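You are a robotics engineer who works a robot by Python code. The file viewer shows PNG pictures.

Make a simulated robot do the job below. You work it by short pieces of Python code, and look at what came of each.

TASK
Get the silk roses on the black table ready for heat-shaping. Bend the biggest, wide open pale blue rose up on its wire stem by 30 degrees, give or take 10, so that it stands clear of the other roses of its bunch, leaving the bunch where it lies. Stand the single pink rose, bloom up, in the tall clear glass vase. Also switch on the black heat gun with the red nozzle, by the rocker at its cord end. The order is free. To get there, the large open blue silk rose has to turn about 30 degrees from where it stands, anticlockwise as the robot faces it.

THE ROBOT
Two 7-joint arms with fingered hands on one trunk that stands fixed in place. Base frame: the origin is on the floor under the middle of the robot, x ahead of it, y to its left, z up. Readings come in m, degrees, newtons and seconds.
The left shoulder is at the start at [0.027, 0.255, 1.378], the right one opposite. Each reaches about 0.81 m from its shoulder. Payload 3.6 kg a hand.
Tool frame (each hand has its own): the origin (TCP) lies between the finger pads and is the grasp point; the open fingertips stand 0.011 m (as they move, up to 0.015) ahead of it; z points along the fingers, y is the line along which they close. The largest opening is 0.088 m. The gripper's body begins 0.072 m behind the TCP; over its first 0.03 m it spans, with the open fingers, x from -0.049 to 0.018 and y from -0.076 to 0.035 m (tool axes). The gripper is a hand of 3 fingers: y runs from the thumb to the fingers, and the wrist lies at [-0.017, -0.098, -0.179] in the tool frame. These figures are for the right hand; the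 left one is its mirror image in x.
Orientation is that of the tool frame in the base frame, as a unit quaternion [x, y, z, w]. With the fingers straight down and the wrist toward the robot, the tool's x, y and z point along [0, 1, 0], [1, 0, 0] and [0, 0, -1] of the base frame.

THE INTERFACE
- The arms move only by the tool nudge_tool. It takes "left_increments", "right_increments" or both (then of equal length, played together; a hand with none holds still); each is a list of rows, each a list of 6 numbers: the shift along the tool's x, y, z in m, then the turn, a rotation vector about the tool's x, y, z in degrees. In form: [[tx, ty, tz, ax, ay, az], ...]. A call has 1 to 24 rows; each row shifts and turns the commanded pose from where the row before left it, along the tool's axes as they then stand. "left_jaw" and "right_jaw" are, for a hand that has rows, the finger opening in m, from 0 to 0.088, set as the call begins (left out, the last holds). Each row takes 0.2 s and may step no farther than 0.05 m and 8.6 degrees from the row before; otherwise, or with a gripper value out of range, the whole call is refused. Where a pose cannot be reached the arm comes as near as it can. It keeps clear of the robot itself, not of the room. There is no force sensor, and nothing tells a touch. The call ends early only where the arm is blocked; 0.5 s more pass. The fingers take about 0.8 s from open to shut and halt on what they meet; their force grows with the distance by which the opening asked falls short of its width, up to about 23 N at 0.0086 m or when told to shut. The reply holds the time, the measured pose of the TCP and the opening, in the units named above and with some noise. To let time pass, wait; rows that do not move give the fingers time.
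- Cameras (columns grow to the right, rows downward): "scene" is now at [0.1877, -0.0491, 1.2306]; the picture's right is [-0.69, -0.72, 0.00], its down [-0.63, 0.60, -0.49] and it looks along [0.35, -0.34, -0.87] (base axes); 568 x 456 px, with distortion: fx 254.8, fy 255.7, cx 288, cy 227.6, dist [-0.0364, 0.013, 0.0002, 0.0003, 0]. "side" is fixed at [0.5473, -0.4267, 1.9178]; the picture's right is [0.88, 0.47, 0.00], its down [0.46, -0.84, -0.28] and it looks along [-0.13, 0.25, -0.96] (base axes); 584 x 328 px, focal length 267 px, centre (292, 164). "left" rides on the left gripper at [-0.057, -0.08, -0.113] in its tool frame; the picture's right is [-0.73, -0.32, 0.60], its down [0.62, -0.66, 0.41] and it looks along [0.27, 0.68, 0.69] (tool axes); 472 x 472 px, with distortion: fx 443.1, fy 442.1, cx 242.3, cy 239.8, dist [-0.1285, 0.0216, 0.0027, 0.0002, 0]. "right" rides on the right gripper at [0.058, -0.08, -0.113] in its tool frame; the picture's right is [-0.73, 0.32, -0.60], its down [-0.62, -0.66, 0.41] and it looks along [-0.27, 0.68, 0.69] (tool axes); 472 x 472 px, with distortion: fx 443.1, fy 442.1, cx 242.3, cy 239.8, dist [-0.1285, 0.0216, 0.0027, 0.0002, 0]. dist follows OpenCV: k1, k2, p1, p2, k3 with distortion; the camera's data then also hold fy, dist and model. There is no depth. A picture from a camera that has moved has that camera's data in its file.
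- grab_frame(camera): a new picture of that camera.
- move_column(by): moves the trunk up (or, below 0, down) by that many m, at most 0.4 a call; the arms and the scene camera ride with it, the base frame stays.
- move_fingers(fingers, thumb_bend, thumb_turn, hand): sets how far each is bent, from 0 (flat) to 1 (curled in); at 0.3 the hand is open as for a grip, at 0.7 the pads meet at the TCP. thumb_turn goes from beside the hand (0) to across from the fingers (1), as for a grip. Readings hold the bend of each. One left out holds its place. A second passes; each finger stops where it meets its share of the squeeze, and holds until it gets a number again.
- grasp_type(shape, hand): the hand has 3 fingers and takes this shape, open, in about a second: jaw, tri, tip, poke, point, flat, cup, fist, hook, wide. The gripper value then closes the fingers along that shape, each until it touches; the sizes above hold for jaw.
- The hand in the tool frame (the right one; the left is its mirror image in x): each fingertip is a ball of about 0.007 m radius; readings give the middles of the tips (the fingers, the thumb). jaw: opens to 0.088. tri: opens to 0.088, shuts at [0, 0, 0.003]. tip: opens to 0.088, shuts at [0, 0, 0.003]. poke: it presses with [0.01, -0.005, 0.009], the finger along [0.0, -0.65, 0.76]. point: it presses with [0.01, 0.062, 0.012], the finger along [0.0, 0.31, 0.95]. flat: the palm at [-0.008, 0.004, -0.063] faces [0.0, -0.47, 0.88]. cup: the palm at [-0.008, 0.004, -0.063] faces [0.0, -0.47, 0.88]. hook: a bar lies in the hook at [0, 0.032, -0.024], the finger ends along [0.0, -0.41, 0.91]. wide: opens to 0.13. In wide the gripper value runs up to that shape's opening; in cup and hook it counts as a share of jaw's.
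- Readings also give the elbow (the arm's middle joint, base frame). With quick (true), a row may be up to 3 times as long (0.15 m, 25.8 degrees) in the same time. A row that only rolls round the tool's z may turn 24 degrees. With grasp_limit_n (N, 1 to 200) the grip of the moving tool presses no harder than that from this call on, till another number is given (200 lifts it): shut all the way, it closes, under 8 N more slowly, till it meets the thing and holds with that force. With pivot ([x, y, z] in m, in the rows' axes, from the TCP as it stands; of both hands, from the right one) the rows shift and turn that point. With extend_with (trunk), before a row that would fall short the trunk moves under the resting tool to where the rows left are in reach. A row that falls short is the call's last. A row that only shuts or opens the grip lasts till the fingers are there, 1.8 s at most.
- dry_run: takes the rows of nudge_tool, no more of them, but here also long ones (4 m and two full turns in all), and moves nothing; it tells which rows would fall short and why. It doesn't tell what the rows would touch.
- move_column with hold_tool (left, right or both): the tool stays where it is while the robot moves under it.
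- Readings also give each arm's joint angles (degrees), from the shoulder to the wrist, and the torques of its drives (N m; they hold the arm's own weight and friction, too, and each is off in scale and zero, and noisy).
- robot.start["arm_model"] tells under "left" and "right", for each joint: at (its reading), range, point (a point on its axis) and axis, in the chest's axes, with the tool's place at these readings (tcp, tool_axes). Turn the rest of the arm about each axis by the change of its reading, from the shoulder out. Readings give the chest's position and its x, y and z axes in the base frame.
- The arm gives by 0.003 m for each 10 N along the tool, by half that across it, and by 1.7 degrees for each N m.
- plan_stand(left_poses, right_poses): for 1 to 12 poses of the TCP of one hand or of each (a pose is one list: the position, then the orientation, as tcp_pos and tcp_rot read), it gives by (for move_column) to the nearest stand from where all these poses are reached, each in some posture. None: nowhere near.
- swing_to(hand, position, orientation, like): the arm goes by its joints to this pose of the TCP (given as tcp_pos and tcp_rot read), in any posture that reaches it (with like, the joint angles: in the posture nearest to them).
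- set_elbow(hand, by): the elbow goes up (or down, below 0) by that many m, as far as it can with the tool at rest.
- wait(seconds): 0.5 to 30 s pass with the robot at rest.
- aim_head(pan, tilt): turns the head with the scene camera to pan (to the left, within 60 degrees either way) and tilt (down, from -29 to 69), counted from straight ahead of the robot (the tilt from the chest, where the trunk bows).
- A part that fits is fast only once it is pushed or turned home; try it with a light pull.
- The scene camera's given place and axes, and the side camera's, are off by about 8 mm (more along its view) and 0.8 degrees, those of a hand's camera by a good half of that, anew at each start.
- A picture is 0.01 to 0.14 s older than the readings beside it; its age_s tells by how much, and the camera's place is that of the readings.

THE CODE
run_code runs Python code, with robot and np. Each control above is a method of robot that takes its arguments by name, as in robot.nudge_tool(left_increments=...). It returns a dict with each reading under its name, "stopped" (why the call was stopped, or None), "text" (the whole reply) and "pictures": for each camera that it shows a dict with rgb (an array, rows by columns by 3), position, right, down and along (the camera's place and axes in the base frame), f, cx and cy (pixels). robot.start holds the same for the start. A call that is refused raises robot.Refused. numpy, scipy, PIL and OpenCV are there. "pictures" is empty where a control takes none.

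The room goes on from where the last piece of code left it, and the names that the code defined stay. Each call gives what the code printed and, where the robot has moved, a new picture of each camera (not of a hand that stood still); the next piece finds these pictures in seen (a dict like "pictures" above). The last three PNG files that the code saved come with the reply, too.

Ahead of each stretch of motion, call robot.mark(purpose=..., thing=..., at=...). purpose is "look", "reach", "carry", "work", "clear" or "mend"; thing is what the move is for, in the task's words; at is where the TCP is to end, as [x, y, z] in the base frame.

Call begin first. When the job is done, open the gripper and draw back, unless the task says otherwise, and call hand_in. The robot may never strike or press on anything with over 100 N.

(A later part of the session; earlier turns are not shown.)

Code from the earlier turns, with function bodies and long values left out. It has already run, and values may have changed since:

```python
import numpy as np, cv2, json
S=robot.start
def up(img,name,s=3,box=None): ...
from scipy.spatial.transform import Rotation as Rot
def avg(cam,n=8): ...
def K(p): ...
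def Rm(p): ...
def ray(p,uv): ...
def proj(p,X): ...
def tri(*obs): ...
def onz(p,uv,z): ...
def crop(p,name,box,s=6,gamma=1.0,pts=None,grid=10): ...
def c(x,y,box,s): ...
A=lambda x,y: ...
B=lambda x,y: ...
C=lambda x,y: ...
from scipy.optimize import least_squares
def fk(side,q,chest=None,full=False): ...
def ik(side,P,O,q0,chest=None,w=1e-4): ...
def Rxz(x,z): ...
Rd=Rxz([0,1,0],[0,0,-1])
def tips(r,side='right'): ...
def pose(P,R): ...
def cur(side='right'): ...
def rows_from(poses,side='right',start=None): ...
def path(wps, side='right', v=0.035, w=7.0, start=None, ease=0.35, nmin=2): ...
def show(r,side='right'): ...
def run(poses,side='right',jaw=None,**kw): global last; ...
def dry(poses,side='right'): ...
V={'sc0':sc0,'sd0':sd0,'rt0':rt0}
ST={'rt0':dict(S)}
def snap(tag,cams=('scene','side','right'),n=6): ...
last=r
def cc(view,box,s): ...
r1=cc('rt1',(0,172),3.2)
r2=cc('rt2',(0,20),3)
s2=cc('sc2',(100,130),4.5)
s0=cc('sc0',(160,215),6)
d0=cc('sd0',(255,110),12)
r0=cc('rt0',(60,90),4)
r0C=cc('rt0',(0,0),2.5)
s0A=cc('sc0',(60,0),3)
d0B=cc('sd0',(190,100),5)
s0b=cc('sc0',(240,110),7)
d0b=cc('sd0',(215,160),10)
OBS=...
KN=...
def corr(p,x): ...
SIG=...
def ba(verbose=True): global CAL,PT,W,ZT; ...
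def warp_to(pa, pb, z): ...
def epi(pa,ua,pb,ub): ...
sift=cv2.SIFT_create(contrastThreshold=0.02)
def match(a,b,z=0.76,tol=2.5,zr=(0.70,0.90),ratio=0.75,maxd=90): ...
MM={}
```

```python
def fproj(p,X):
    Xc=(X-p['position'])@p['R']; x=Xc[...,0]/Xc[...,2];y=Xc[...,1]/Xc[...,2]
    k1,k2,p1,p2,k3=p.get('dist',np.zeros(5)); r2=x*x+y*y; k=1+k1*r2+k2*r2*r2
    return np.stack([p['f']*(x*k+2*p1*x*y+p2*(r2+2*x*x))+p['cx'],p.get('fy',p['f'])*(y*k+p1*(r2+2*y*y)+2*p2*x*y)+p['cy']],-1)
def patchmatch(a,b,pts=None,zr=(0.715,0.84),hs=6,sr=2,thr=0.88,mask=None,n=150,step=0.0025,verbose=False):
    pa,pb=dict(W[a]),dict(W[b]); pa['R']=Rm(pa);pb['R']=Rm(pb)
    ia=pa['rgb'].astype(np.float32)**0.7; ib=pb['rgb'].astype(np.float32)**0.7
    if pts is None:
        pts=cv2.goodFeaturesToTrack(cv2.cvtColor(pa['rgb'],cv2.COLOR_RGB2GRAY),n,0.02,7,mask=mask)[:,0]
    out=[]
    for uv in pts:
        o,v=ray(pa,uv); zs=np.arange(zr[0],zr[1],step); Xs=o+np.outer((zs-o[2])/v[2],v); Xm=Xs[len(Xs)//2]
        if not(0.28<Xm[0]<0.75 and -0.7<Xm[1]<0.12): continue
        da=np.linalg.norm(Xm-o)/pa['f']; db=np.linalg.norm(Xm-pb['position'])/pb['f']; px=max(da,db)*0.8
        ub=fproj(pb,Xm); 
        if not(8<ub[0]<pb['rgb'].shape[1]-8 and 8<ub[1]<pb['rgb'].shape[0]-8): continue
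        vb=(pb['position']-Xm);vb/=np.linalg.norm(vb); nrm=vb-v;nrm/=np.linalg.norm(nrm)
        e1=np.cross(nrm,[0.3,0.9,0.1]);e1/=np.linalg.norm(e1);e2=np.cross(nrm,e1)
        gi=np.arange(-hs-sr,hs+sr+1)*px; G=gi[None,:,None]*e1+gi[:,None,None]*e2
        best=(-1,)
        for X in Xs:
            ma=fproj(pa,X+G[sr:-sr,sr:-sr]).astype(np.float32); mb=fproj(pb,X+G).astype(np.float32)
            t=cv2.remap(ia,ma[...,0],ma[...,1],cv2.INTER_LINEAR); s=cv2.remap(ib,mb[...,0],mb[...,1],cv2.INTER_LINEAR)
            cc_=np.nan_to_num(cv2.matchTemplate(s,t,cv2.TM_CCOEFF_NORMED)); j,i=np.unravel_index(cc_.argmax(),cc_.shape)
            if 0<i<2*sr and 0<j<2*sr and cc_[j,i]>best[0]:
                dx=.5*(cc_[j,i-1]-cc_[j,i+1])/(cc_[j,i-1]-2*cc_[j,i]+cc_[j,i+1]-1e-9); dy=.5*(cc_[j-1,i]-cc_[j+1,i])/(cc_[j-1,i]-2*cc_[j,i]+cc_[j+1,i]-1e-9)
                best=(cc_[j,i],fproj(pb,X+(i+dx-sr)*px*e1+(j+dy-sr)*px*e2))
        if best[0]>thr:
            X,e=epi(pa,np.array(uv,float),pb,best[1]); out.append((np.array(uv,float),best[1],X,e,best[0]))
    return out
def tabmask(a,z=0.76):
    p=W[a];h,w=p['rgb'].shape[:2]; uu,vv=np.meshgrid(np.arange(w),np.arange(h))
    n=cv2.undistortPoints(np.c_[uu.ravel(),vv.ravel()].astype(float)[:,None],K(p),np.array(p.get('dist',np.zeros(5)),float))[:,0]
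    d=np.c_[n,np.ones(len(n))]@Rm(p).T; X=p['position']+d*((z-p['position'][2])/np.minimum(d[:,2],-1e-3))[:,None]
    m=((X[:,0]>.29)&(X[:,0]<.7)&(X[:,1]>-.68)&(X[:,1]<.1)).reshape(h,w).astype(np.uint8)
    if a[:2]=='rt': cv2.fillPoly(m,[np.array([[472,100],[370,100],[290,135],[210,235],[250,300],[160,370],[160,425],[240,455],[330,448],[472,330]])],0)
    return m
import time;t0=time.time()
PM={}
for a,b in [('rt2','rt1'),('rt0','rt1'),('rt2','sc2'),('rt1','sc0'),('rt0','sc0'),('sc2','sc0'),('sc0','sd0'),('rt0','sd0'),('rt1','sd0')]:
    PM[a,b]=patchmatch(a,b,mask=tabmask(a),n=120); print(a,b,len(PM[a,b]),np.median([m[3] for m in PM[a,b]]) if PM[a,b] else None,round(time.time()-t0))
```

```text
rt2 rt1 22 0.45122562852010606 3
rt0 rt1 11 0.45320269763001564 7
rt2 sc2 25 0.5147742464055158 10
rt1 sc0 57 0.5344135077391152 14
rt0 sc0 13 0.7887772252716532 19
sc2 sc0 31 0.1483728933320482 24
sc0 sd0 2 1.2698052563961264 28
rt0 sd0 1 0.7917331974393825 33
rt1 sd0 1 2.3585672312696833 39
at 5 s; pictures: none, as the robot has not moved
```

```python
from scipy.sparse import lil_matrix
def ba(verbose=True,auto=True):
    global CAL,PT,W,ZT
    O=dict(OBS)
    if auto:
        for (a,b),ms in PM.items():
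            for i,m in enumerate(sorted(ms,key=lambda m:-m[4])[:30]):
                if m[3]<2.5: O['a_%s%s%d'%(a,b,i)]=[(a,m[0]),(b,m[1])]
    views=sorted({v for o in O.values() for v,_ in o}|{k[1][0] for k in KN}); names=list(O); mounts=['sc','sd','rt']
    X=np.array([tri(*[(W.get(v,V[v]),uv) for v,uv in O[n]])[0] for n in names])
    byv={v:(np.array([i for i,n in enumerate(names) for vv,uv in O[n] if vv==v],int),np.array([uv for n in names for vv,uv in O[n] if vv==v]).reshape(-1,2)) for v in views}
    ti=[i for i,n in enumerate(names) if n.startswith('T_')]
    sv=np.r_[[.0005]*3,[np.radians(.08)]*3]; nc=18+6*len(views)+1
    base={v:(V[v]['position'],Rm(V[v])) for v in views}
    def cam(v,x):
        p=dict(V[v]);P,R=base[v];p['position']=P+R@x[:3];p['R']=R@Rot.from_rotvec(x[3:6]).as_matrix();return p
    def f(xc,X):
        cal={m:xc[6*i:6*i+6] for i,m in enumerate(mounts)}; pv=xc[18:-1].reshape(-1,6)
        w={v:cam(v,cal[v[:2]]+pv[i]) for i,v in enumerate(views)}
        e=[((fproj(w[v],X[byv[v][0]])-byv[v][1])/(0.7 if v[:2]=='rt' else 0.45)).ravel() for v in views]
        e+=[(X[ti,2]-xc[-1])/0.0005]
        e+=[(fproj(w[v],P)-uv)/s for P,(v,uv),s in KN]
        e+=[cal[m]/SIG[m] for m in mounts]+[(pv/sv).ravel()]
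        return np.concatenate(e)
    own=np.concatenate([np.repeat(byv[v][0],2) for v in views]+[np.array(ti,int)]); no=len(own)
    xc=np.r_[CAL['sc'],CAL['sd'],CAL['rt'],np.zeros(6*len(views)),ZT]
    for it in range(15):
        e=f(xc,X); J=np.zeros((len(e),nc+X.size))
        for k in range(nc):
            d=xc.copy();d[k]+=1e-6;J[:,k]=(f(d,X)-e)/1e-6
        for k in range(3):
            d=X.copy();d[:,k]+=1e-6;J[np.arange(no),nc+3*own+k]=((f(xc,d)-e)/1e-6)[:no]
        wt=np.ones(len(e)); wt[:no-len(ti)]=1/(1+(e[:no-len(ti)]/(4 if it<3 else 1.5))**2)
        H=J.T@(J*wt[:,None]); dx=-np.linalg.solve(H+1e-2*np.eye(len(H)),J.T@(wt*e)); xc+=dx[:nc];X+=dx[nc:].reshape(-1,3)
    sd=np.sqrt(np.diag(np.linalg.inv(H+1e-2*np.eye(len(H)))))
    CAL={m:xc[6*i:6*i+6] for i,m in enumerate(mounts)};pv=xc[18:-1].reshape(-1,6);ZT=xc[-1]
    PT=dict(zip(names,X)); W={v:corr(V[v],CAL[v[:2]]) for v in V if v[:2] in CAL}
    for i,v in enumerate(views): W[v]=corr(V[v],CAL[v[:2]]+pv[i])
    print('table',ZT,'+-',sd[nc-1],'median',np.median(abs(e[:no])))
    for i,m in enumerate(CAL): print(m,CAL[m][:3],np.degrees(CAL[m][3:]),'+-',sd[6*i:6*i+3],np.degrees(sd[6*i+3:6*i+6]))
    if verbose:
        for n in OBS: print(n,PT[n],[round(float(np.linalg.norm(proj(W[v],PT[n])[0]-uv)),1) for v,uv in OBS[n]])
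    print([np.round(proj(W[v],P)[0]-uv,1) for P,(v,uv),s_ in KN])
ba()
def centreline(view,p0,p1,half=9,n=12,ch=lambda I:I[...,1]-0.5*(I[...,0]+I[...,2])):
    I=ch(W[view]['rgb'].astype(np.float32)); p0=np.array(p0);p1=np.array(p1);d=(p1-p0)/np.linalg.norm(p1-p0);nn=np.array([-d[1],d[0]]);out=[];ws=[]
    for t in np.linspace(0,1,n):
        s=np.arange(-half,half+.01,.1); q=p0+t*(p1-p0)+s[:,None]*nn
        pr=np.mean([cv2.remap(I,(q[None,:,0]+k*d[0]).astype(np.float32),(q[None,:,1]+k*d[1]).astype(np.float32),cv2.INTER_LINEAR)[0] for k in (-1,0,1)],0)
        b=np.median(np.r_[pr[:10],pr[-10:]]); i=np.where(pr>b+0.4*(pr.max()-b))[0]; out.append(q[(i[0]+i[-1])//2]); ws.append(s[i[-1]]-s[i[0]])
    return out,np.mean(ws)
L={'rt2':centreline('rt2',r2(270,935)[1],r2(505,1090)[1],13),'rt1':centreline('rt1',r1(75,670)[1],r1(275,793)[1],8),'sc0':centreline('sc0',s0(620,395)[1],s0(735,292)[1],5),'sd0':centreline('sd0',d0(318,580)[1],d0(255,680)[1],2.5)}
def fitline(L,x0,y0=-0.15):
    def f(x):
        P=np.array([x[0],y0,x[1]]);D=np.array([x[2],1,x[3]]);e=[]
        for v,(pts,w) in L.items():
            for uv in pts:
                o,d=ray(W[v],uv);nn=np.cross(d,D);nn/=np.linalg.norm(nn);e.append((P-o)@nn/np.linalg.norm(P-o)*W[v]['f'])
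        return e
    s=least_squares(f,x0,loss='soft_l1',f_scale=.4);return s.x,np.round(s.fun,1)
print(fitline(L,[.33,.73,0,0]),{v:L[v][1]*np.linalg.norm(W[v]['position']-[.33,-.15,.73])/W[v]['f'] for v in L})
```

```text
table 0.7210802351338562 +- 0.0025780043261867825 median 0.1095879657307503
sc [0.0065 0.0027 0.0031] [0.1477 0.3482 0.16  ] +- [0.0014 0.0013 0.002 ] [0.1852 0.1982 0.1709]
sd [ 0.0013  0.0022 -0.0002] [-0.3218 -0.0546 -0.0041] +- [0.0041 0.0044 0.0045] [0.2302 0.2157 0.2421]
rt [ 0.0003  0.0027 -0.0067] [-0.2111  0.2548 -0.0686] +- [0.0008 0.0008 0.0021] [0.2011 0.1723 0.1553]
leaf1tip [ 0.3736 -0.1359  0.7239] [0.2, 0.4, 0.2, 0.6, 0.4]
leaf1base [ 0.34   -0.1013  0.726 ] [0.8, 0.6, 0.6, 0.7]
colour [ 0.3275 -0.1226  0.7367] [0.0, 0.0]
leaf1j [ 0.3272 -0.0883  0.7391] [0.2, 1.1, 0.5]
dA [ 0.3964 -0.1055  0.8086] [0.5, 0.4, 0.5, 0.2, 0.3]
dB [ 0.3926 -0.0674  0.7822] [0.7, 0.2, 1.0, 0.2]
dC [ 0.4076 -0.0113  0.7662] [1.0, 0.9, 0.5, 0.3]
pet [ 0.3887 -0.1064  0.7373] [0.3, 0.3, 0.2, 0.3]
pf [ 0.4859 -0.2177  0.7899] [1.1, 0.2, 0.3, 0.5]
d2 [ 0.4435 -0.167   0.7941] [1.8, 0.3, 2.3]
d3 [ 0.4291 -0.154   0.7649] [0.4, 0.5, 3.1]
calyx [ 0.3306 -0.1906  0.7277] [0.3, 0.4]
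T_sp1 [ 0.4903 -0.2387  0.7211] [0.1, 0.2]
T_sp2 [ 0.6194 -0.3658  0.7211] [0.1, 0.1]
dleaf [ 0.504  -0.2614  0.7325] [0.2, 0.3, 0.6]
T_nl [0.2968 0.1018 0.7211] [0.1, 0.1, 0.4]
stemend [0.3275 0.0742 0.7238] [0.1, 0.1, 0.1]
gend [0.3951 0.0445 0.7298] [0.2, 0.5, 0.3]
T_sp3 [0.3153 0.0858 0.7211] [0.2, 0.2]
T_tape [0.3182 0.0573 0.7211] [0.1, 0.1]
leaf2tip [ 0.2809 -0.1014  0.7197] [0.2, 0.3, 0.3]
T_fl [0.7011 0.102  0.7211] [0.1, 0.3, 0.1]
T_fr [ 0.7042 -0.6893  0.7211] [0.2, 0.2]
nozzle [ 0.5237 -0.5157  0.7461] [0.1, 0.2]
rim [ 0.6545 -0.5913  0.94  ] [0.1, 0.2]
cord [ 0.3012 -0.5913  0.738 ] [0.5, 0.5, 0.7]
r2tip [ 0.3334 -0.3173  0.7346] [0.0, 0.0]
B1 [ 0.4278 -0.3003  0.8176] [0.4, 0.6]
B2 [ 0.4439 -0.3394  0.8191] [0.2, 0.2]
Bc [ 0.3721 -0.3239  0.8049] [0.2, 0.2]
[array([-1.5,  0.2]), array([-2. ,  1.1]), array([-0.1, -1. ]), array([ 1. , -1.6])]
(array([ 0.328 ,  0.7371,  0.0037, -0.063 ]), array([-0.1, -0.1, -0.1,  0. , -0. , -0.1,  0. ,  0. , -0.1, -0. , -0. , -0. ,  0.1, -0. ,  0.1, -0. ,  0.1,  0.1,  0.1,  0. , -0. ,  0.1, -0. ,
       -0.1,  0.1,  0.2,  0.2,  0.2,  0.1,  0.1,  0.2,  0.1,  0.1,  0.2,  0.1,  0.1, -0.7, -0.1,  0. , -0.1, -0. , -0.1, -0.1, -0.1, -0.1, -0. ,
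       -0. , -0.1])) {'rt2': np.float64(0.004689937083208068), 'rt1': np.float64(0.005391391553853459), 'sc0': np.float64(0.007670759906329593), 'sd0': np.float64(0.011924283946692156)}
at 5 s; pictures: none, as the robot has not moved
```

```python
def online(view,uv,P,D):
    o,d=ray(W[view],uv); D=np.array(D,float)/np.linalg.norm(D); t=np.linalg.lstsq(np.c_[d,-D],np.array(P)-o,rcond=None)[0]; return P+t[1]*D
print(online(*r1(290,803),np.array([.328,-.15,.7371]),[.0037,1,-.063]))
crop(W['sc0'],'a.png',(270,0,370,130),9,0.9)
crop(W['sd0'],'b.png',(265,262,335,328),14,0.7)
crop(W['sc2'],'c.png',(270,0,370,90),10,0.8)
print('top bar',tri((W['sc0'],A(445,108)),(W['sd0'],B(928,950))))
print('mid bar',tri((W['sc0'],A(487,290)),(W['sd0'],B(815,820))))
print('big pink flower',tri((W['sc0'],A(1028,148)),(W['sd0'],B(212,1080))))
```

```text
[ 0.3279 -0.1878  0.7395]
top bar (array([ 0.882 , -0.4349,  0.8987]), array([0.0006, 0.0006]))
mid bar (array([ 0.8022, -0.391 ,  0.7832]), array([0.0008, 0.0008]))
big pink flower (array([ 0.4838, -0.7411,  0.9036]), array([0.0014, 0.0014]))
at 5 s; pictures: a.png, b.png, c.png
```

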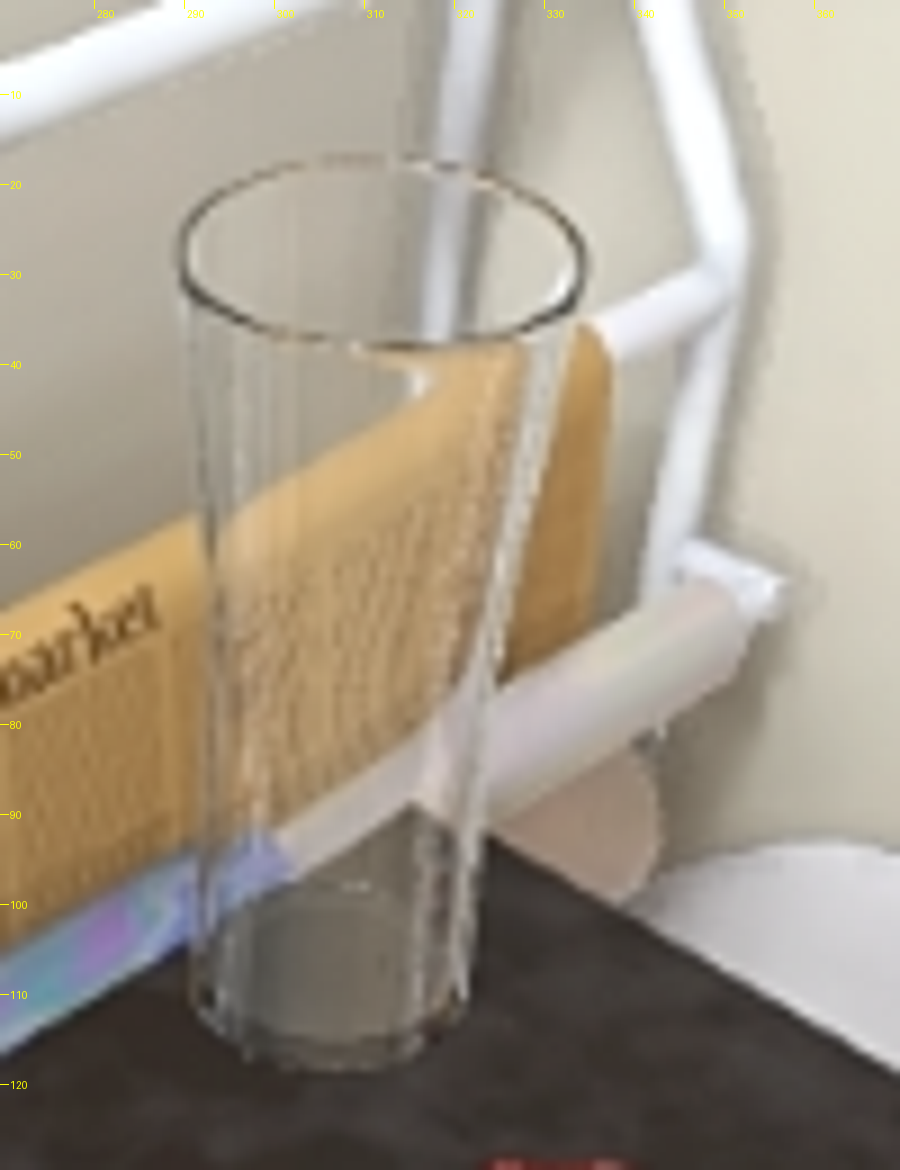

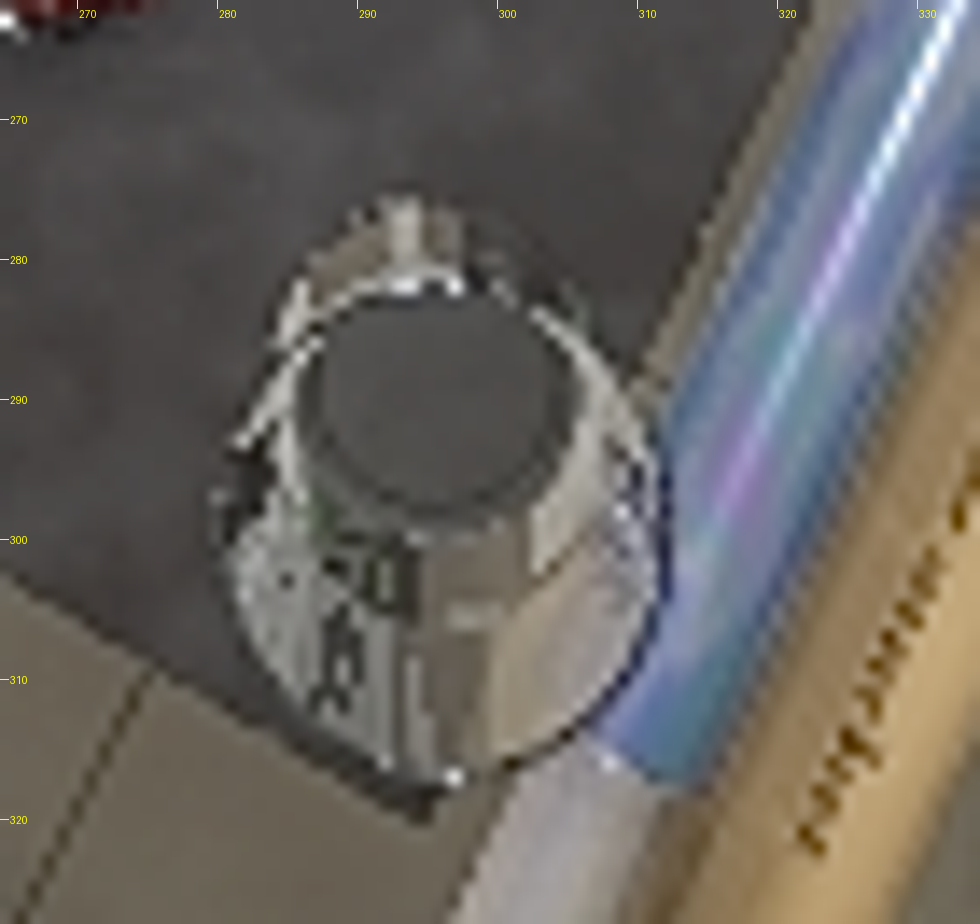

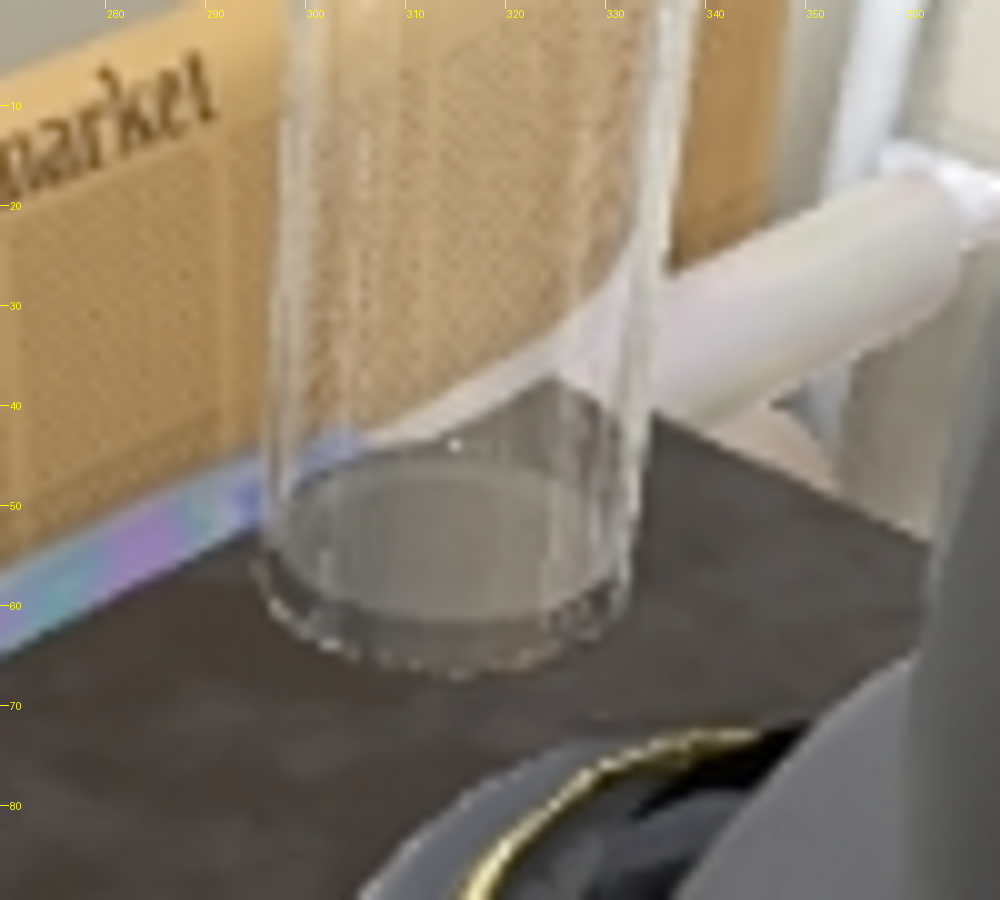

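```python
va=cc('sc0',(270,0),9);vb=cc('sd0',(265,262),14);vc=cc('sc2',(270,0),10)
def fitcirc(obs,x0):
    def f(x): return [np.linalg.norm(onz(W[v],uv,x[2])[:2]-x[:2])-x[3] for v,uv in obs]
    s=least_squares(f,x0,x_scale=.01);return s.x,np.round(s.fun*1000,1)
rim=[va(181,262),va(225,193),va(350,158),va(480,175),va(560,220),va(584,265),va(560,310),va(430,347),va(300,337),va(205,303),vb(665,560),vb(630,670),vb(520,763),vb(440,778),vb(320,735),vb(245,640),vb(240,450),vb(310,335),vb(420,280),vb(560,325),vb(640,430)]
print(fitcirc(rim,[.65,-.59,.94,.05]))
floor=[vc(450,458),vc(290,530),vc(450,620),vc(598,545),vc(350,600),vc(360,475),vb(435,518),vb(572,400),vb(305,410),va(340,897),va(340,1035),va(440,965)]
print(fitcirc(floor,[.65,-.59,.73,.035]))
def Raz(az,roll): return Rot.from_euler('z',az,degrees=True).as_matrix()@Rot.from_euler('x',-roll,degrees=True).as_matrix()@Rd
G=np.array([0.328,-0.160,0.7372]); RG=Raz(0,3.6)
print(RG)
VX=np.array([0.654,-0.591])
dry([(G,RG),(G+[0,0,.09],Raz(0,10)),([0.42,-0.33,1.06],Raz(15,50)),([*VX,1.21],Raz(35,90)),([*VX,0.975],Raz(35,90))])
```

```text
(array([ 0.6496, -0.5855,  0.9428,  0.0531]), array([ 0.4, -0.7,  1.8,  0.4, -0.9,  0.3,  1.5, -0.2, -0.5,  2.4, -0.5, -0.1, -0.2,  0. , -0.1, -0.2, -1.7, -0.3,  1.3, -0.9, -1.8]))
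(array([ 0.65  , -0.5845,  0.7328,  0.0388]), array([ 1.6,  0.4,  0. ,  0. ,  0.2, -1.7, -0.4,  1. ,  0.8, -1.1, -1. , -0. ]))
[[ 0.      1.      0.    ]
 [ 0.998   0.     -0.0628]
 [-0.0628  0.     -0.998 ]]
every row is in reach
right fingertips at the last pose, as now bent (base frame): [[0.68, -0.578, 0.964], [0.68, -0.578, 0.984], [0.63, -0.612, 0.974]]
at 5 s; pictures: scene, side
```

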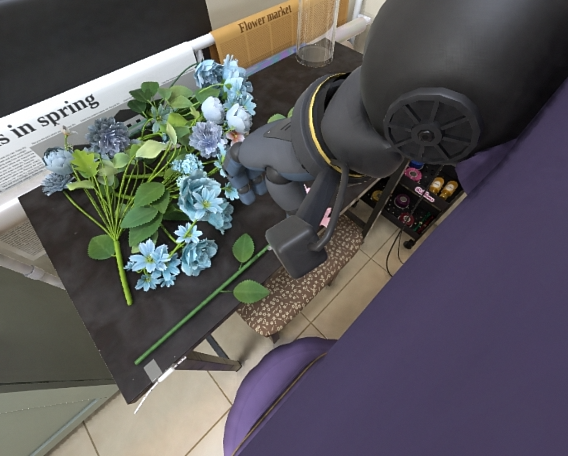

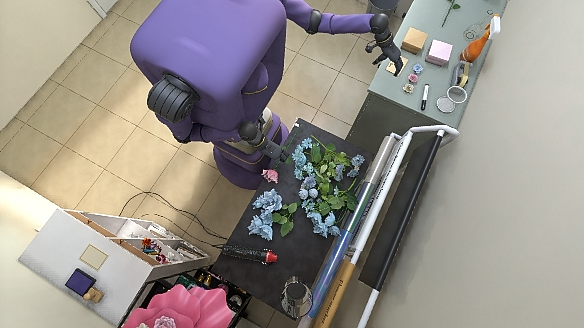

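```python
VX=np.array([0.650,-0.585])
robot.mark(purpose='reach',thing='single pink rose',at=list(map(float,G)))
r=run(path([(G+[0,0,.03],RG),(G,RG)],v=0.022,ease=.7),jaw=0.03)
snap(3)
W['rt3']=corr(V['rt3'],CAL['rt']);W['sc3']=corr(V['sc3'],CAL['sc'])
st=np.array([[.328+.0037*t,-.15+t,.7371-.063*t] for t in np.arange(-.04,.08,.01)])
crop(W['rt3'],'a.png',(0,100,400,472),3,0.7,np.r_[proj(W['rt3'],st),proj(W['rt3'],tips(last))],20)
```

```text
t 6.1 stopped None
  tcp_pos [0.3278, -0.1602, 0.7375]
  tcp_rot [0.707, 0.707, -0.019, 0.019]
  width 0.0314
  bend [0.56, 0.56, 1.0]
  joint angles [-14.7, 12.3, -26.6, 116.6, -20.0, -63.2, 32.7]
  joint torques [1.22, -0.36, 0.39, 5.12, -0.23, 0.45, 0.01]
  elbow [-0.0295, -0.3115, 0.928]
  chest [0.0336, 0.0006, 1.2284]
  err [-0.0002 -0.0002  0.0003] 0.52119419913083 rows 5
at 6 s; pictures: scene, right, side, a.png
```

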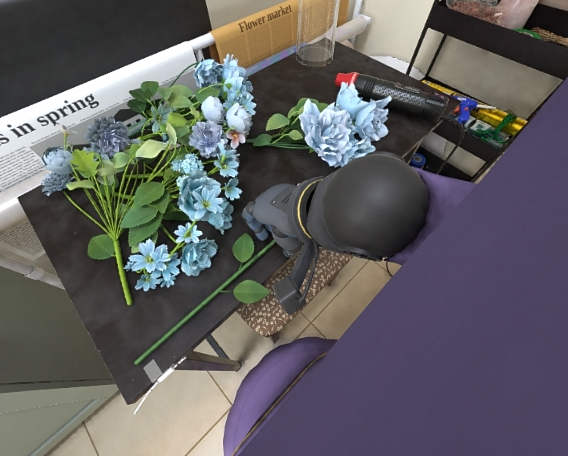

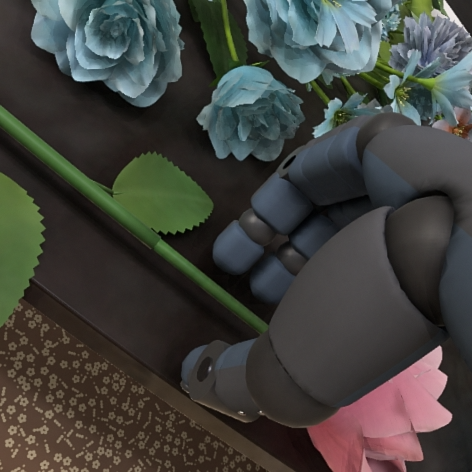

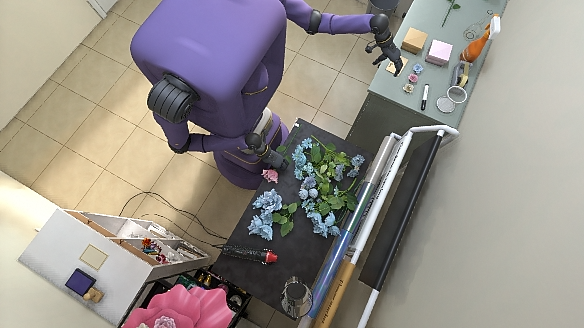

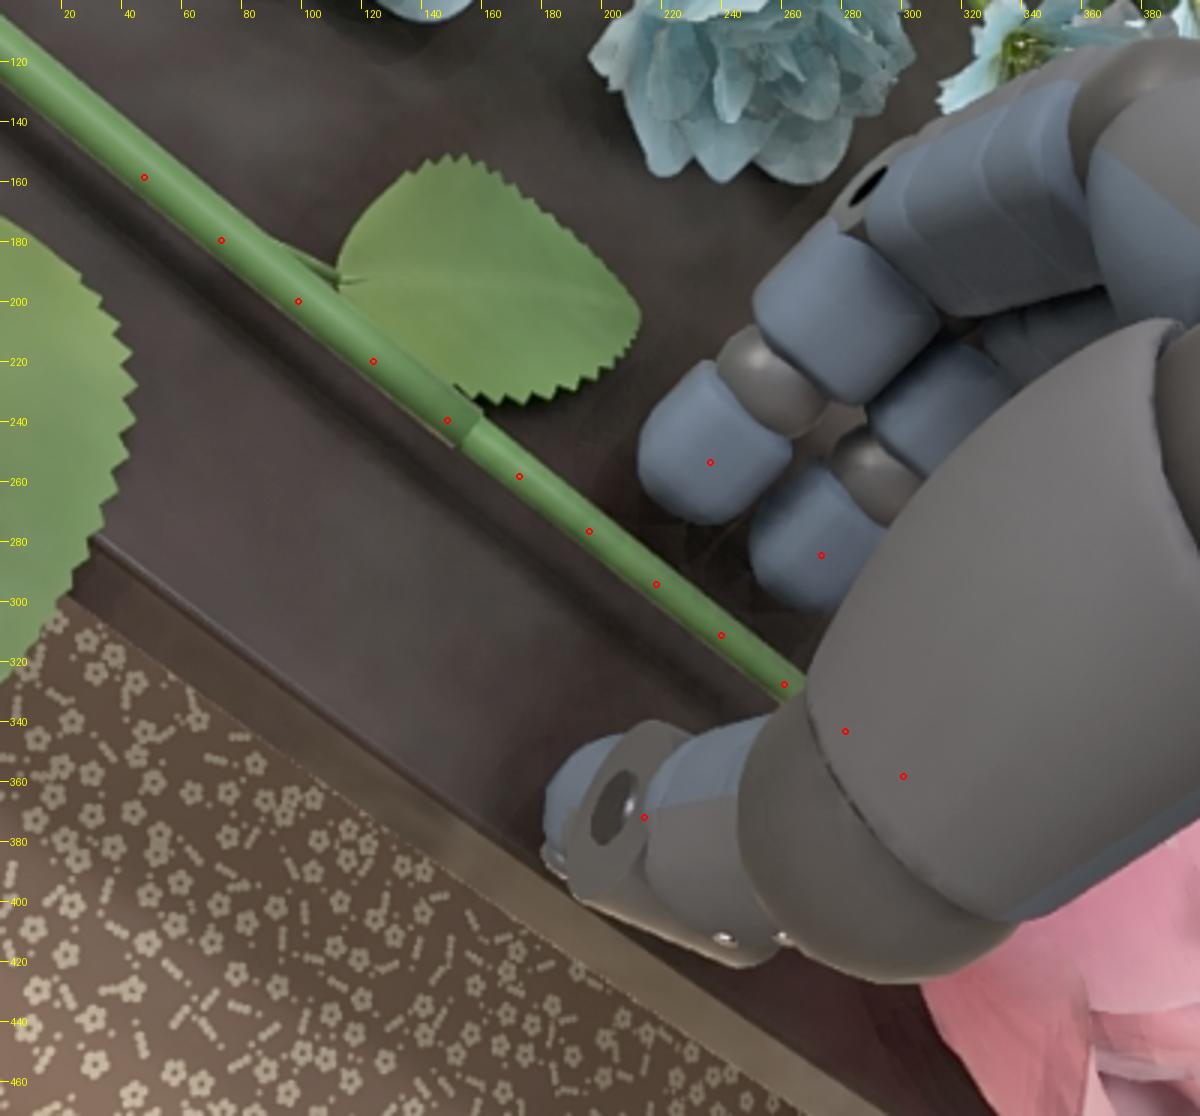

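```python
r=robot.nudge_tool(right_increments=[[0,0,0,0,0,0]],right_jaw=0.0); last=r; show(r); print(r['right_fingertips'])
snap(4)
W['rt4']=corr(V['rt4'],CAL['rt']);W['sc4']=corr(V['sc4'],CAL['sc'])
crop(W['rt4'],'a.png',(0,100,400,472),3,0.7,np.r_[proj(W['rt4'],st),proj(W['rt4'],tips(last))],20)
crop(W['sc4'],'b.png',(230,70,460,185),6,0.7)
```

```text
t 8.4 stopped None
  tcp_pos [0.3278, -0.1605, 0.7374]
  tcp_rot [0.706, 0.707, -0.019, 0.019]
  width 0.0005
  bend [0.73, 0.71, 1.0]
  joint angles [-14.7, 12.3, -26.6, 116.6, -20.0, -63.1, 32.6]
  joint torques [1.74, -0.2, 0.31, 5.32, -0.22, 0.39, 0.0]
  elbow [-0.0295, -0.3115, 0.928]
  chest [0.0336, 0.0006, 1.2284]
[[0.0103, 0.0037, 0.0004], [-0.0103, 0.0032, 0.0005], [0.0004, -0.0015, -0.0005]]
at 8 s; pictures: scene, right, side, a.png, b.png
```

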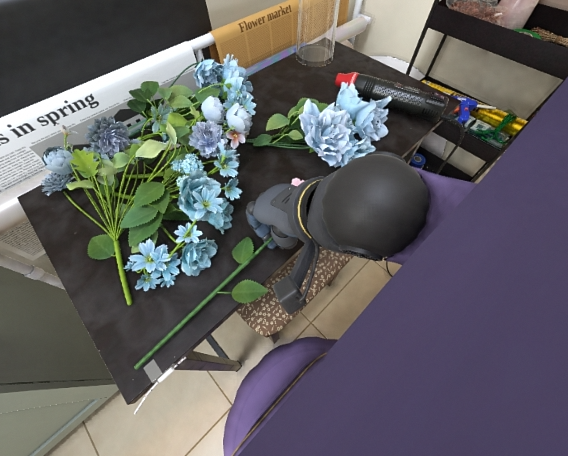

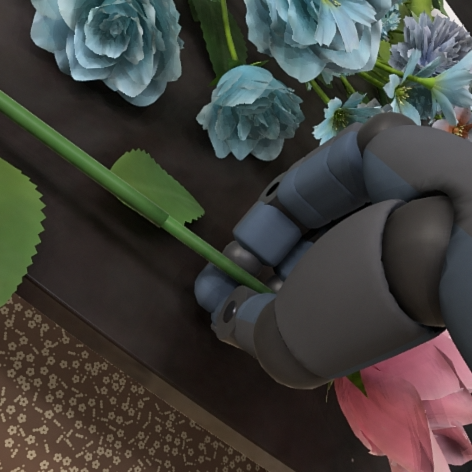

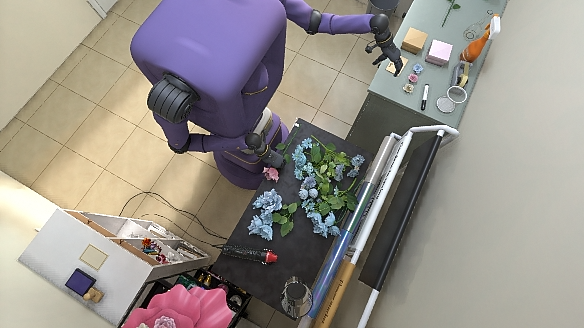

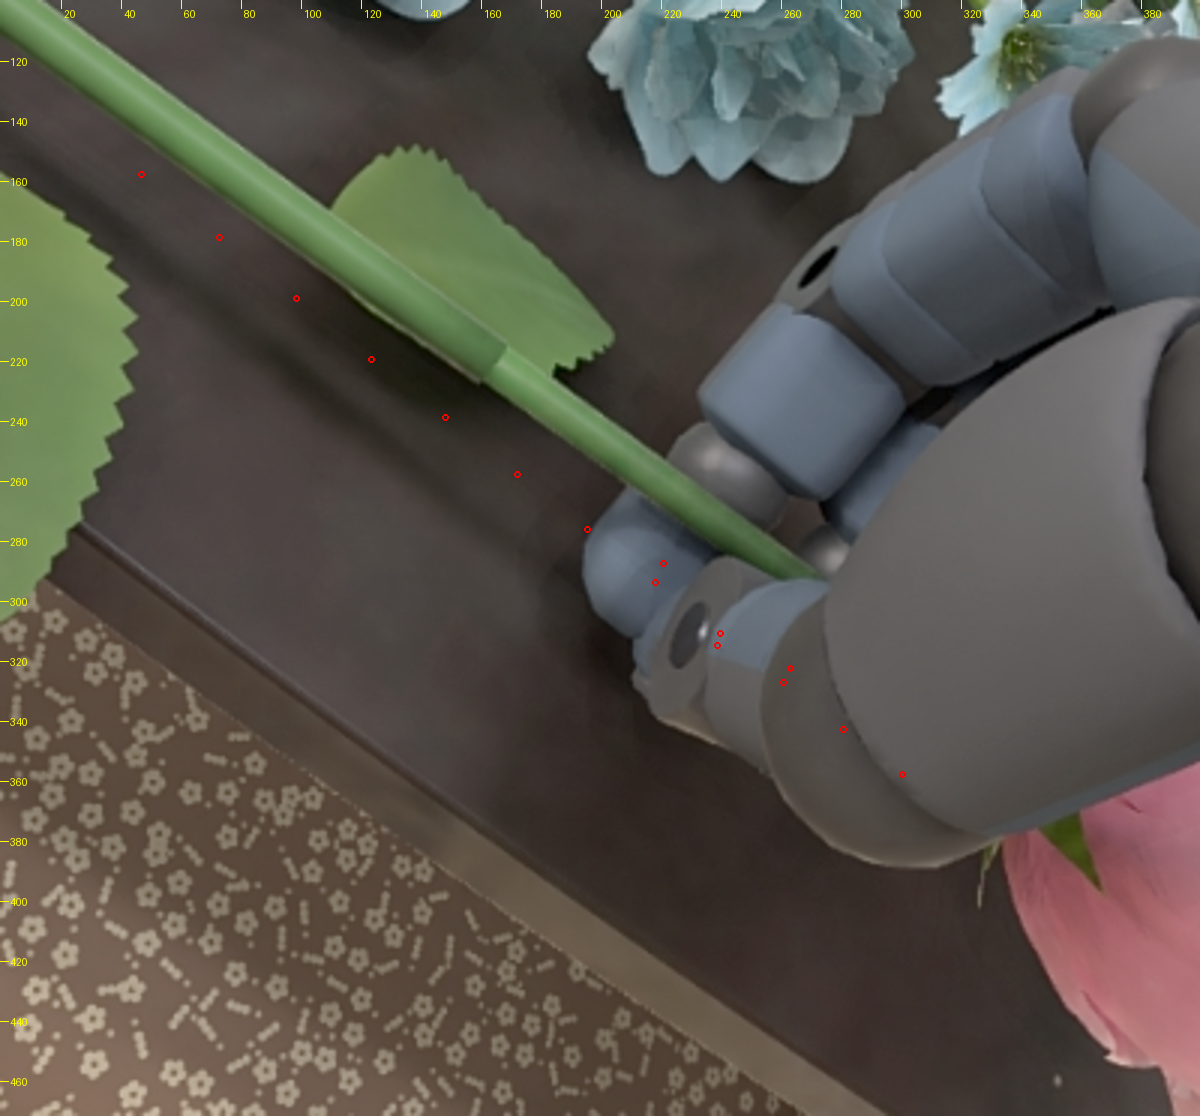

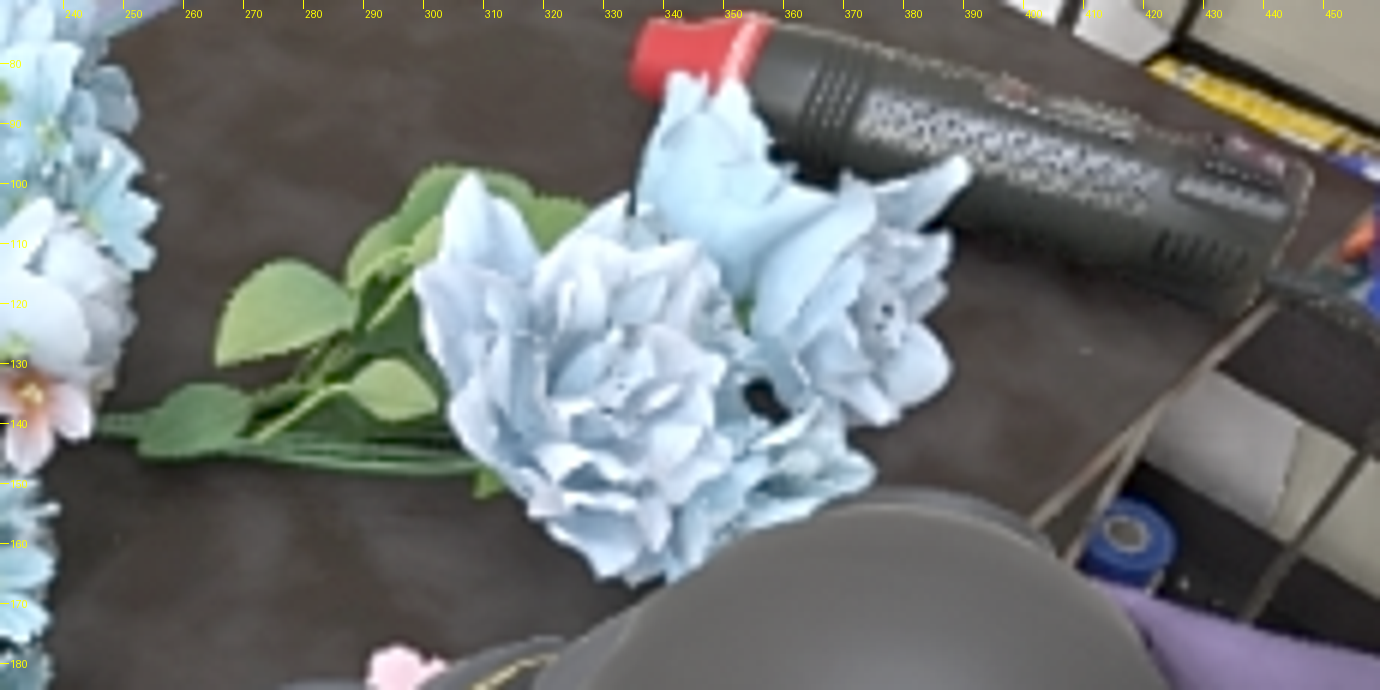

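```python
for k in V:
    if k not in W and k[:2] in CAL: W[k]=corr(V[k],CAL[k[:2]])
L4={'rt4':centreline('rt4',(175,230),(255,285),14),'sc4':centreline('sc4',(252,257),(268,242),5),'sd4':centreline('sd4',d0(318,580)[1],d0(280,640)[1],2.5)}
print(fitline(L4,[.33,.74,0,0],-0.16))
L4={'rt4':centreline('rt4',(8,107),(95,171),20),'sc4':centreline('sc4',(142,363),(210,300),5),'sd4':centreline('sd4',d0(540,205)[1],d0(420,400)[1],2.5)}
print(fitline(L4,[.33,.74,0,0],-0.16))
L3={'rt3':centreline('rt3',(165,252),(255,322),14),'sc3':centreline('sc3',(255,259),(272,244),5),'sd3':centreline('sd3',d0(318,580)[1],d0(280,640)[1],2.5),**L}
print(fitline(L3,[.33,.74,0,0],-0.16))
crop(W['sc3'],'a.png',(225,185,315,275),11,0.6,proj(W['sc3'],tips(ST['sc3'])))
crop(W['sc4'],'b.png',(225,185,315,275),11,0.6,proj(W['sc4'],tips(ST['sc4'])))
crop(W['rt4'],'c.png',(170,200,310,370),7,0.6,proj(W['rt4'],tips(ST['sc4'])))
```

```text
(array([ 0.3372,  0.7428, -0.1491,  0.0315]), array([-3. ,  0.1,  0.1,  0.1, -0.1,  0.1,  0. ,  0. ,  0.2,  0.1, -0.2, -0.5, -0.8, -0.6, -0.3,  0.1,  1.5,  1.5,  1.6,  1.7,  1.8,  2. ,  2.1,
        2.3, -1.3, -1.1, -0.7, -0.5, -0.4, -0.4, -0.4, -0.4, -0.3, -0.2,  0. , -0.1]))
(array([ 0.3285,  0.7534, -0.0181, -0.1249]), array([-0.3, -0.1, -0. , -0.1,  0. ,  0. , -0. ,  0. ,  0.1,  0.1,  0.1,  0.1, -0. ,  0.1,  0.1,  0. ,  0.1,  0. ,  0.1,  0.1, -0. ,  0.1, -0. ,
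        0.1, -0.1, -0. , -0.1, -0.2, -0.1, -0.1, -0. , -0.1, -0.1, -0. , -0.1,  0. ]))
(array([ 0.3277,  0.7387,  0.0001, -0.0453]), array([-0. , -0.1, -0.2, -0.2, -0.1, -0. , -0.1, -0.1, -0.1, -0.2, -0.1, -0.1, -0.9, -0.1,  0. ,  0. ,  0. ,  0.1, -0. , -0. , -0. ,  0.1,  0. ,
       -0.1, -1.9, -1.8, -2.3, -2.2, -2.3, -2.3, -2.3, -2.2, -2.1, -2.2, -2.1, -1.6,  0.4,  0.4,  0.3,  0.4,  0.3,  0.2,  0.3,  0.2,  0.1,  0.1,
        0.1,  0.1,  0.1, -0. ,  0. , -0.1,  0. ,  0.1,  0. , -0. , -0.1,  0. , -0.1, -0.2,  0.2,  0.2,  0.2,  0.2,  0.1,  0.1,  0.2,  0.1,  0.1,
        0.2,  0.1,  0. , -0.9, -0.3, -0.1, -0.2, -0.2, -0.2, -0.2, -0.2, -0.2, -0.1, -0.1, -0.2]))
at 8 s; pictures: a.png, b.png, c.png
```

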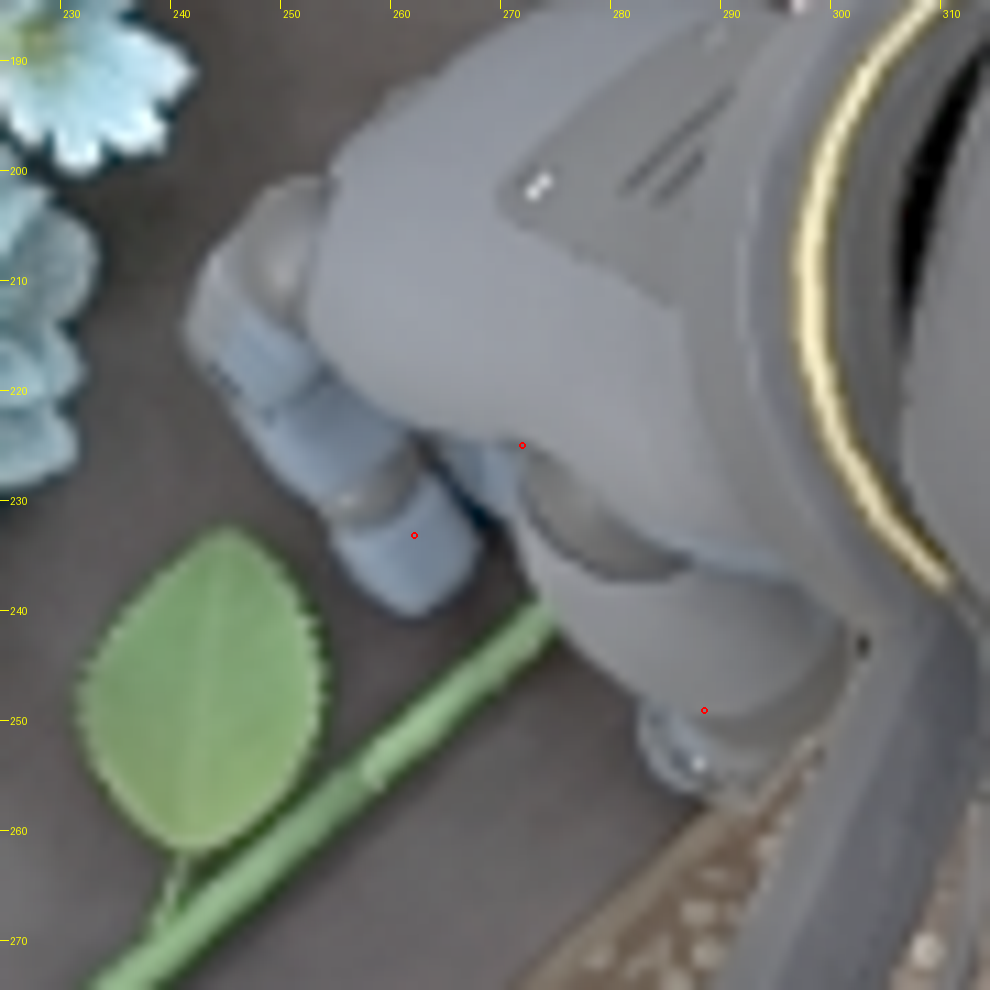

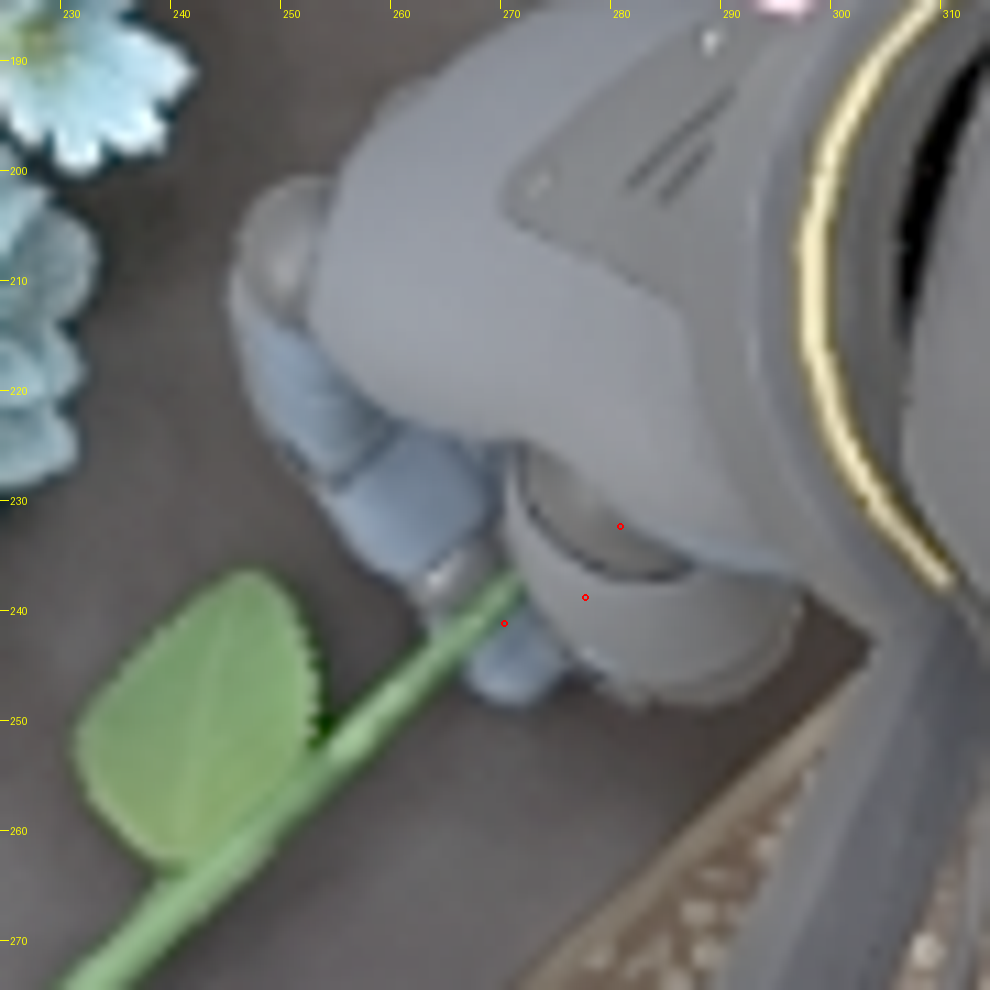

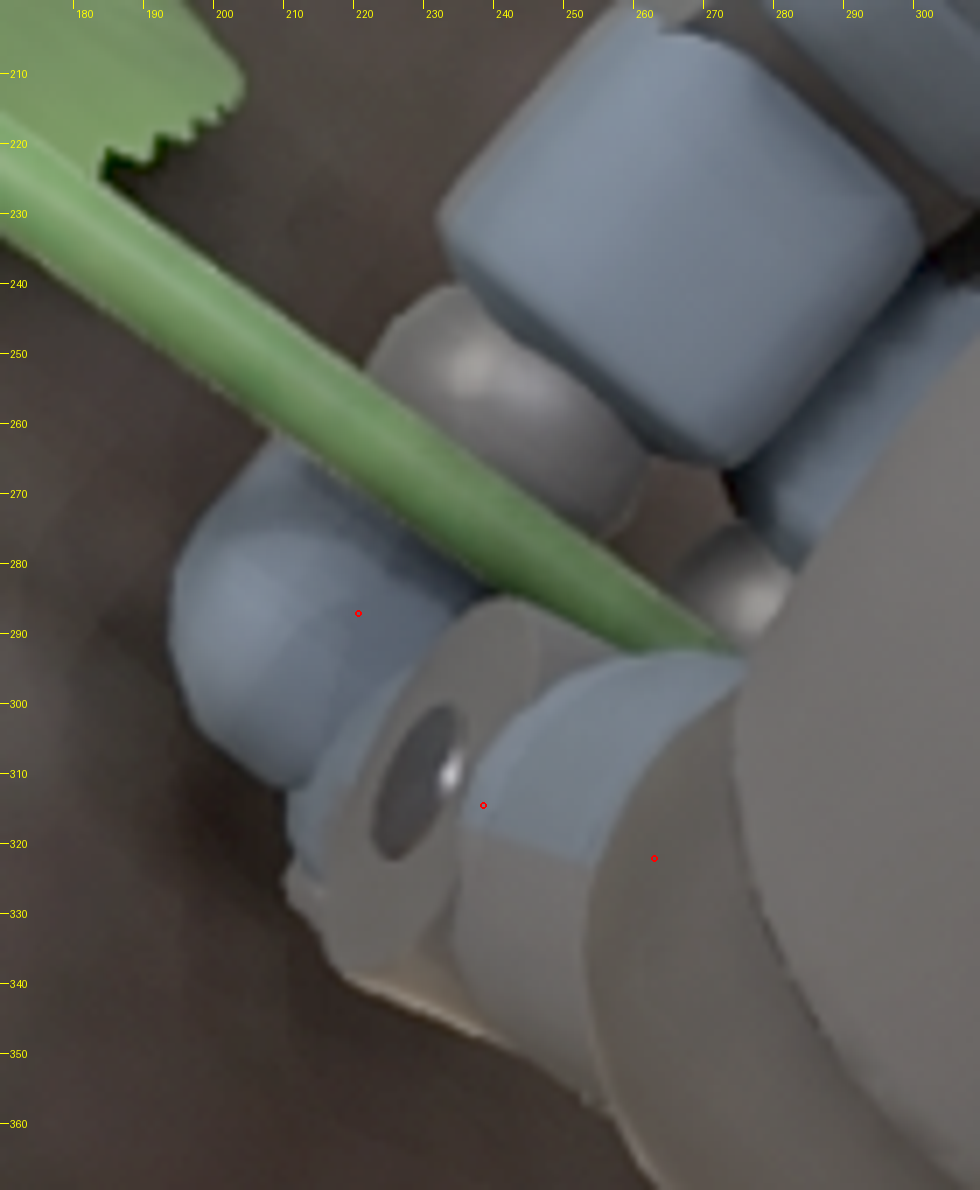

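```python
G=np.array([0.328,-0.160,0.7425])
robot.mark(purpose='mend',thing='single pink rose',at=list(map(float,G)))
r=run([(cur()[0],RG),(G,RG)],jaw=0.018); print(r['right_fingertips'])
snap(5)
def reg():
    for k in V:
        if k not in W and k[:2] in CAL: W[k]=corr(V[k],CAL[k[:2]])
reg()
crop(W['rt5'],'a.png',(0,100,400,472),3,0.7,np.r_[proj(W['rt5'],st),proj(W['rt5'],tips(last))],20)
crop(W['sc5'],'b.png',(225,185,315,275),11,0.6,proj(W['sc5'],tips(last)))
```

```text
t 9.3 stopped None
  tcp_pos [0.3265, -0.1595, 0.7416]
  tcp_rot [0.706, 0.707, -0.023, 0.023]
  width 0.0145
  bend [0.62, 0.63, 1.0]
  joint angles [-14.5, 11.9, -26.9, 117.3, -20.7, -64.4, 32.1]
  joint torques [2.17, 0.2, 0.45, 5.44, -0.16, 0.29, -0.06]
  elbow [-0.026, -0.3086, 0.9265]
  chest [0.0336, 0.0006, 1.2284]
  err [-0.0015  0.0005 -0.0009] 0.15251538994165742 rows 2
[[0.0103, 0.0157, 0.0042], [-0.0094, 0.0159, 0.004], [0.0002, -0.0159, 0.0034]]
at 9 s; pictures: scene, right, side, a.png, b.png
```

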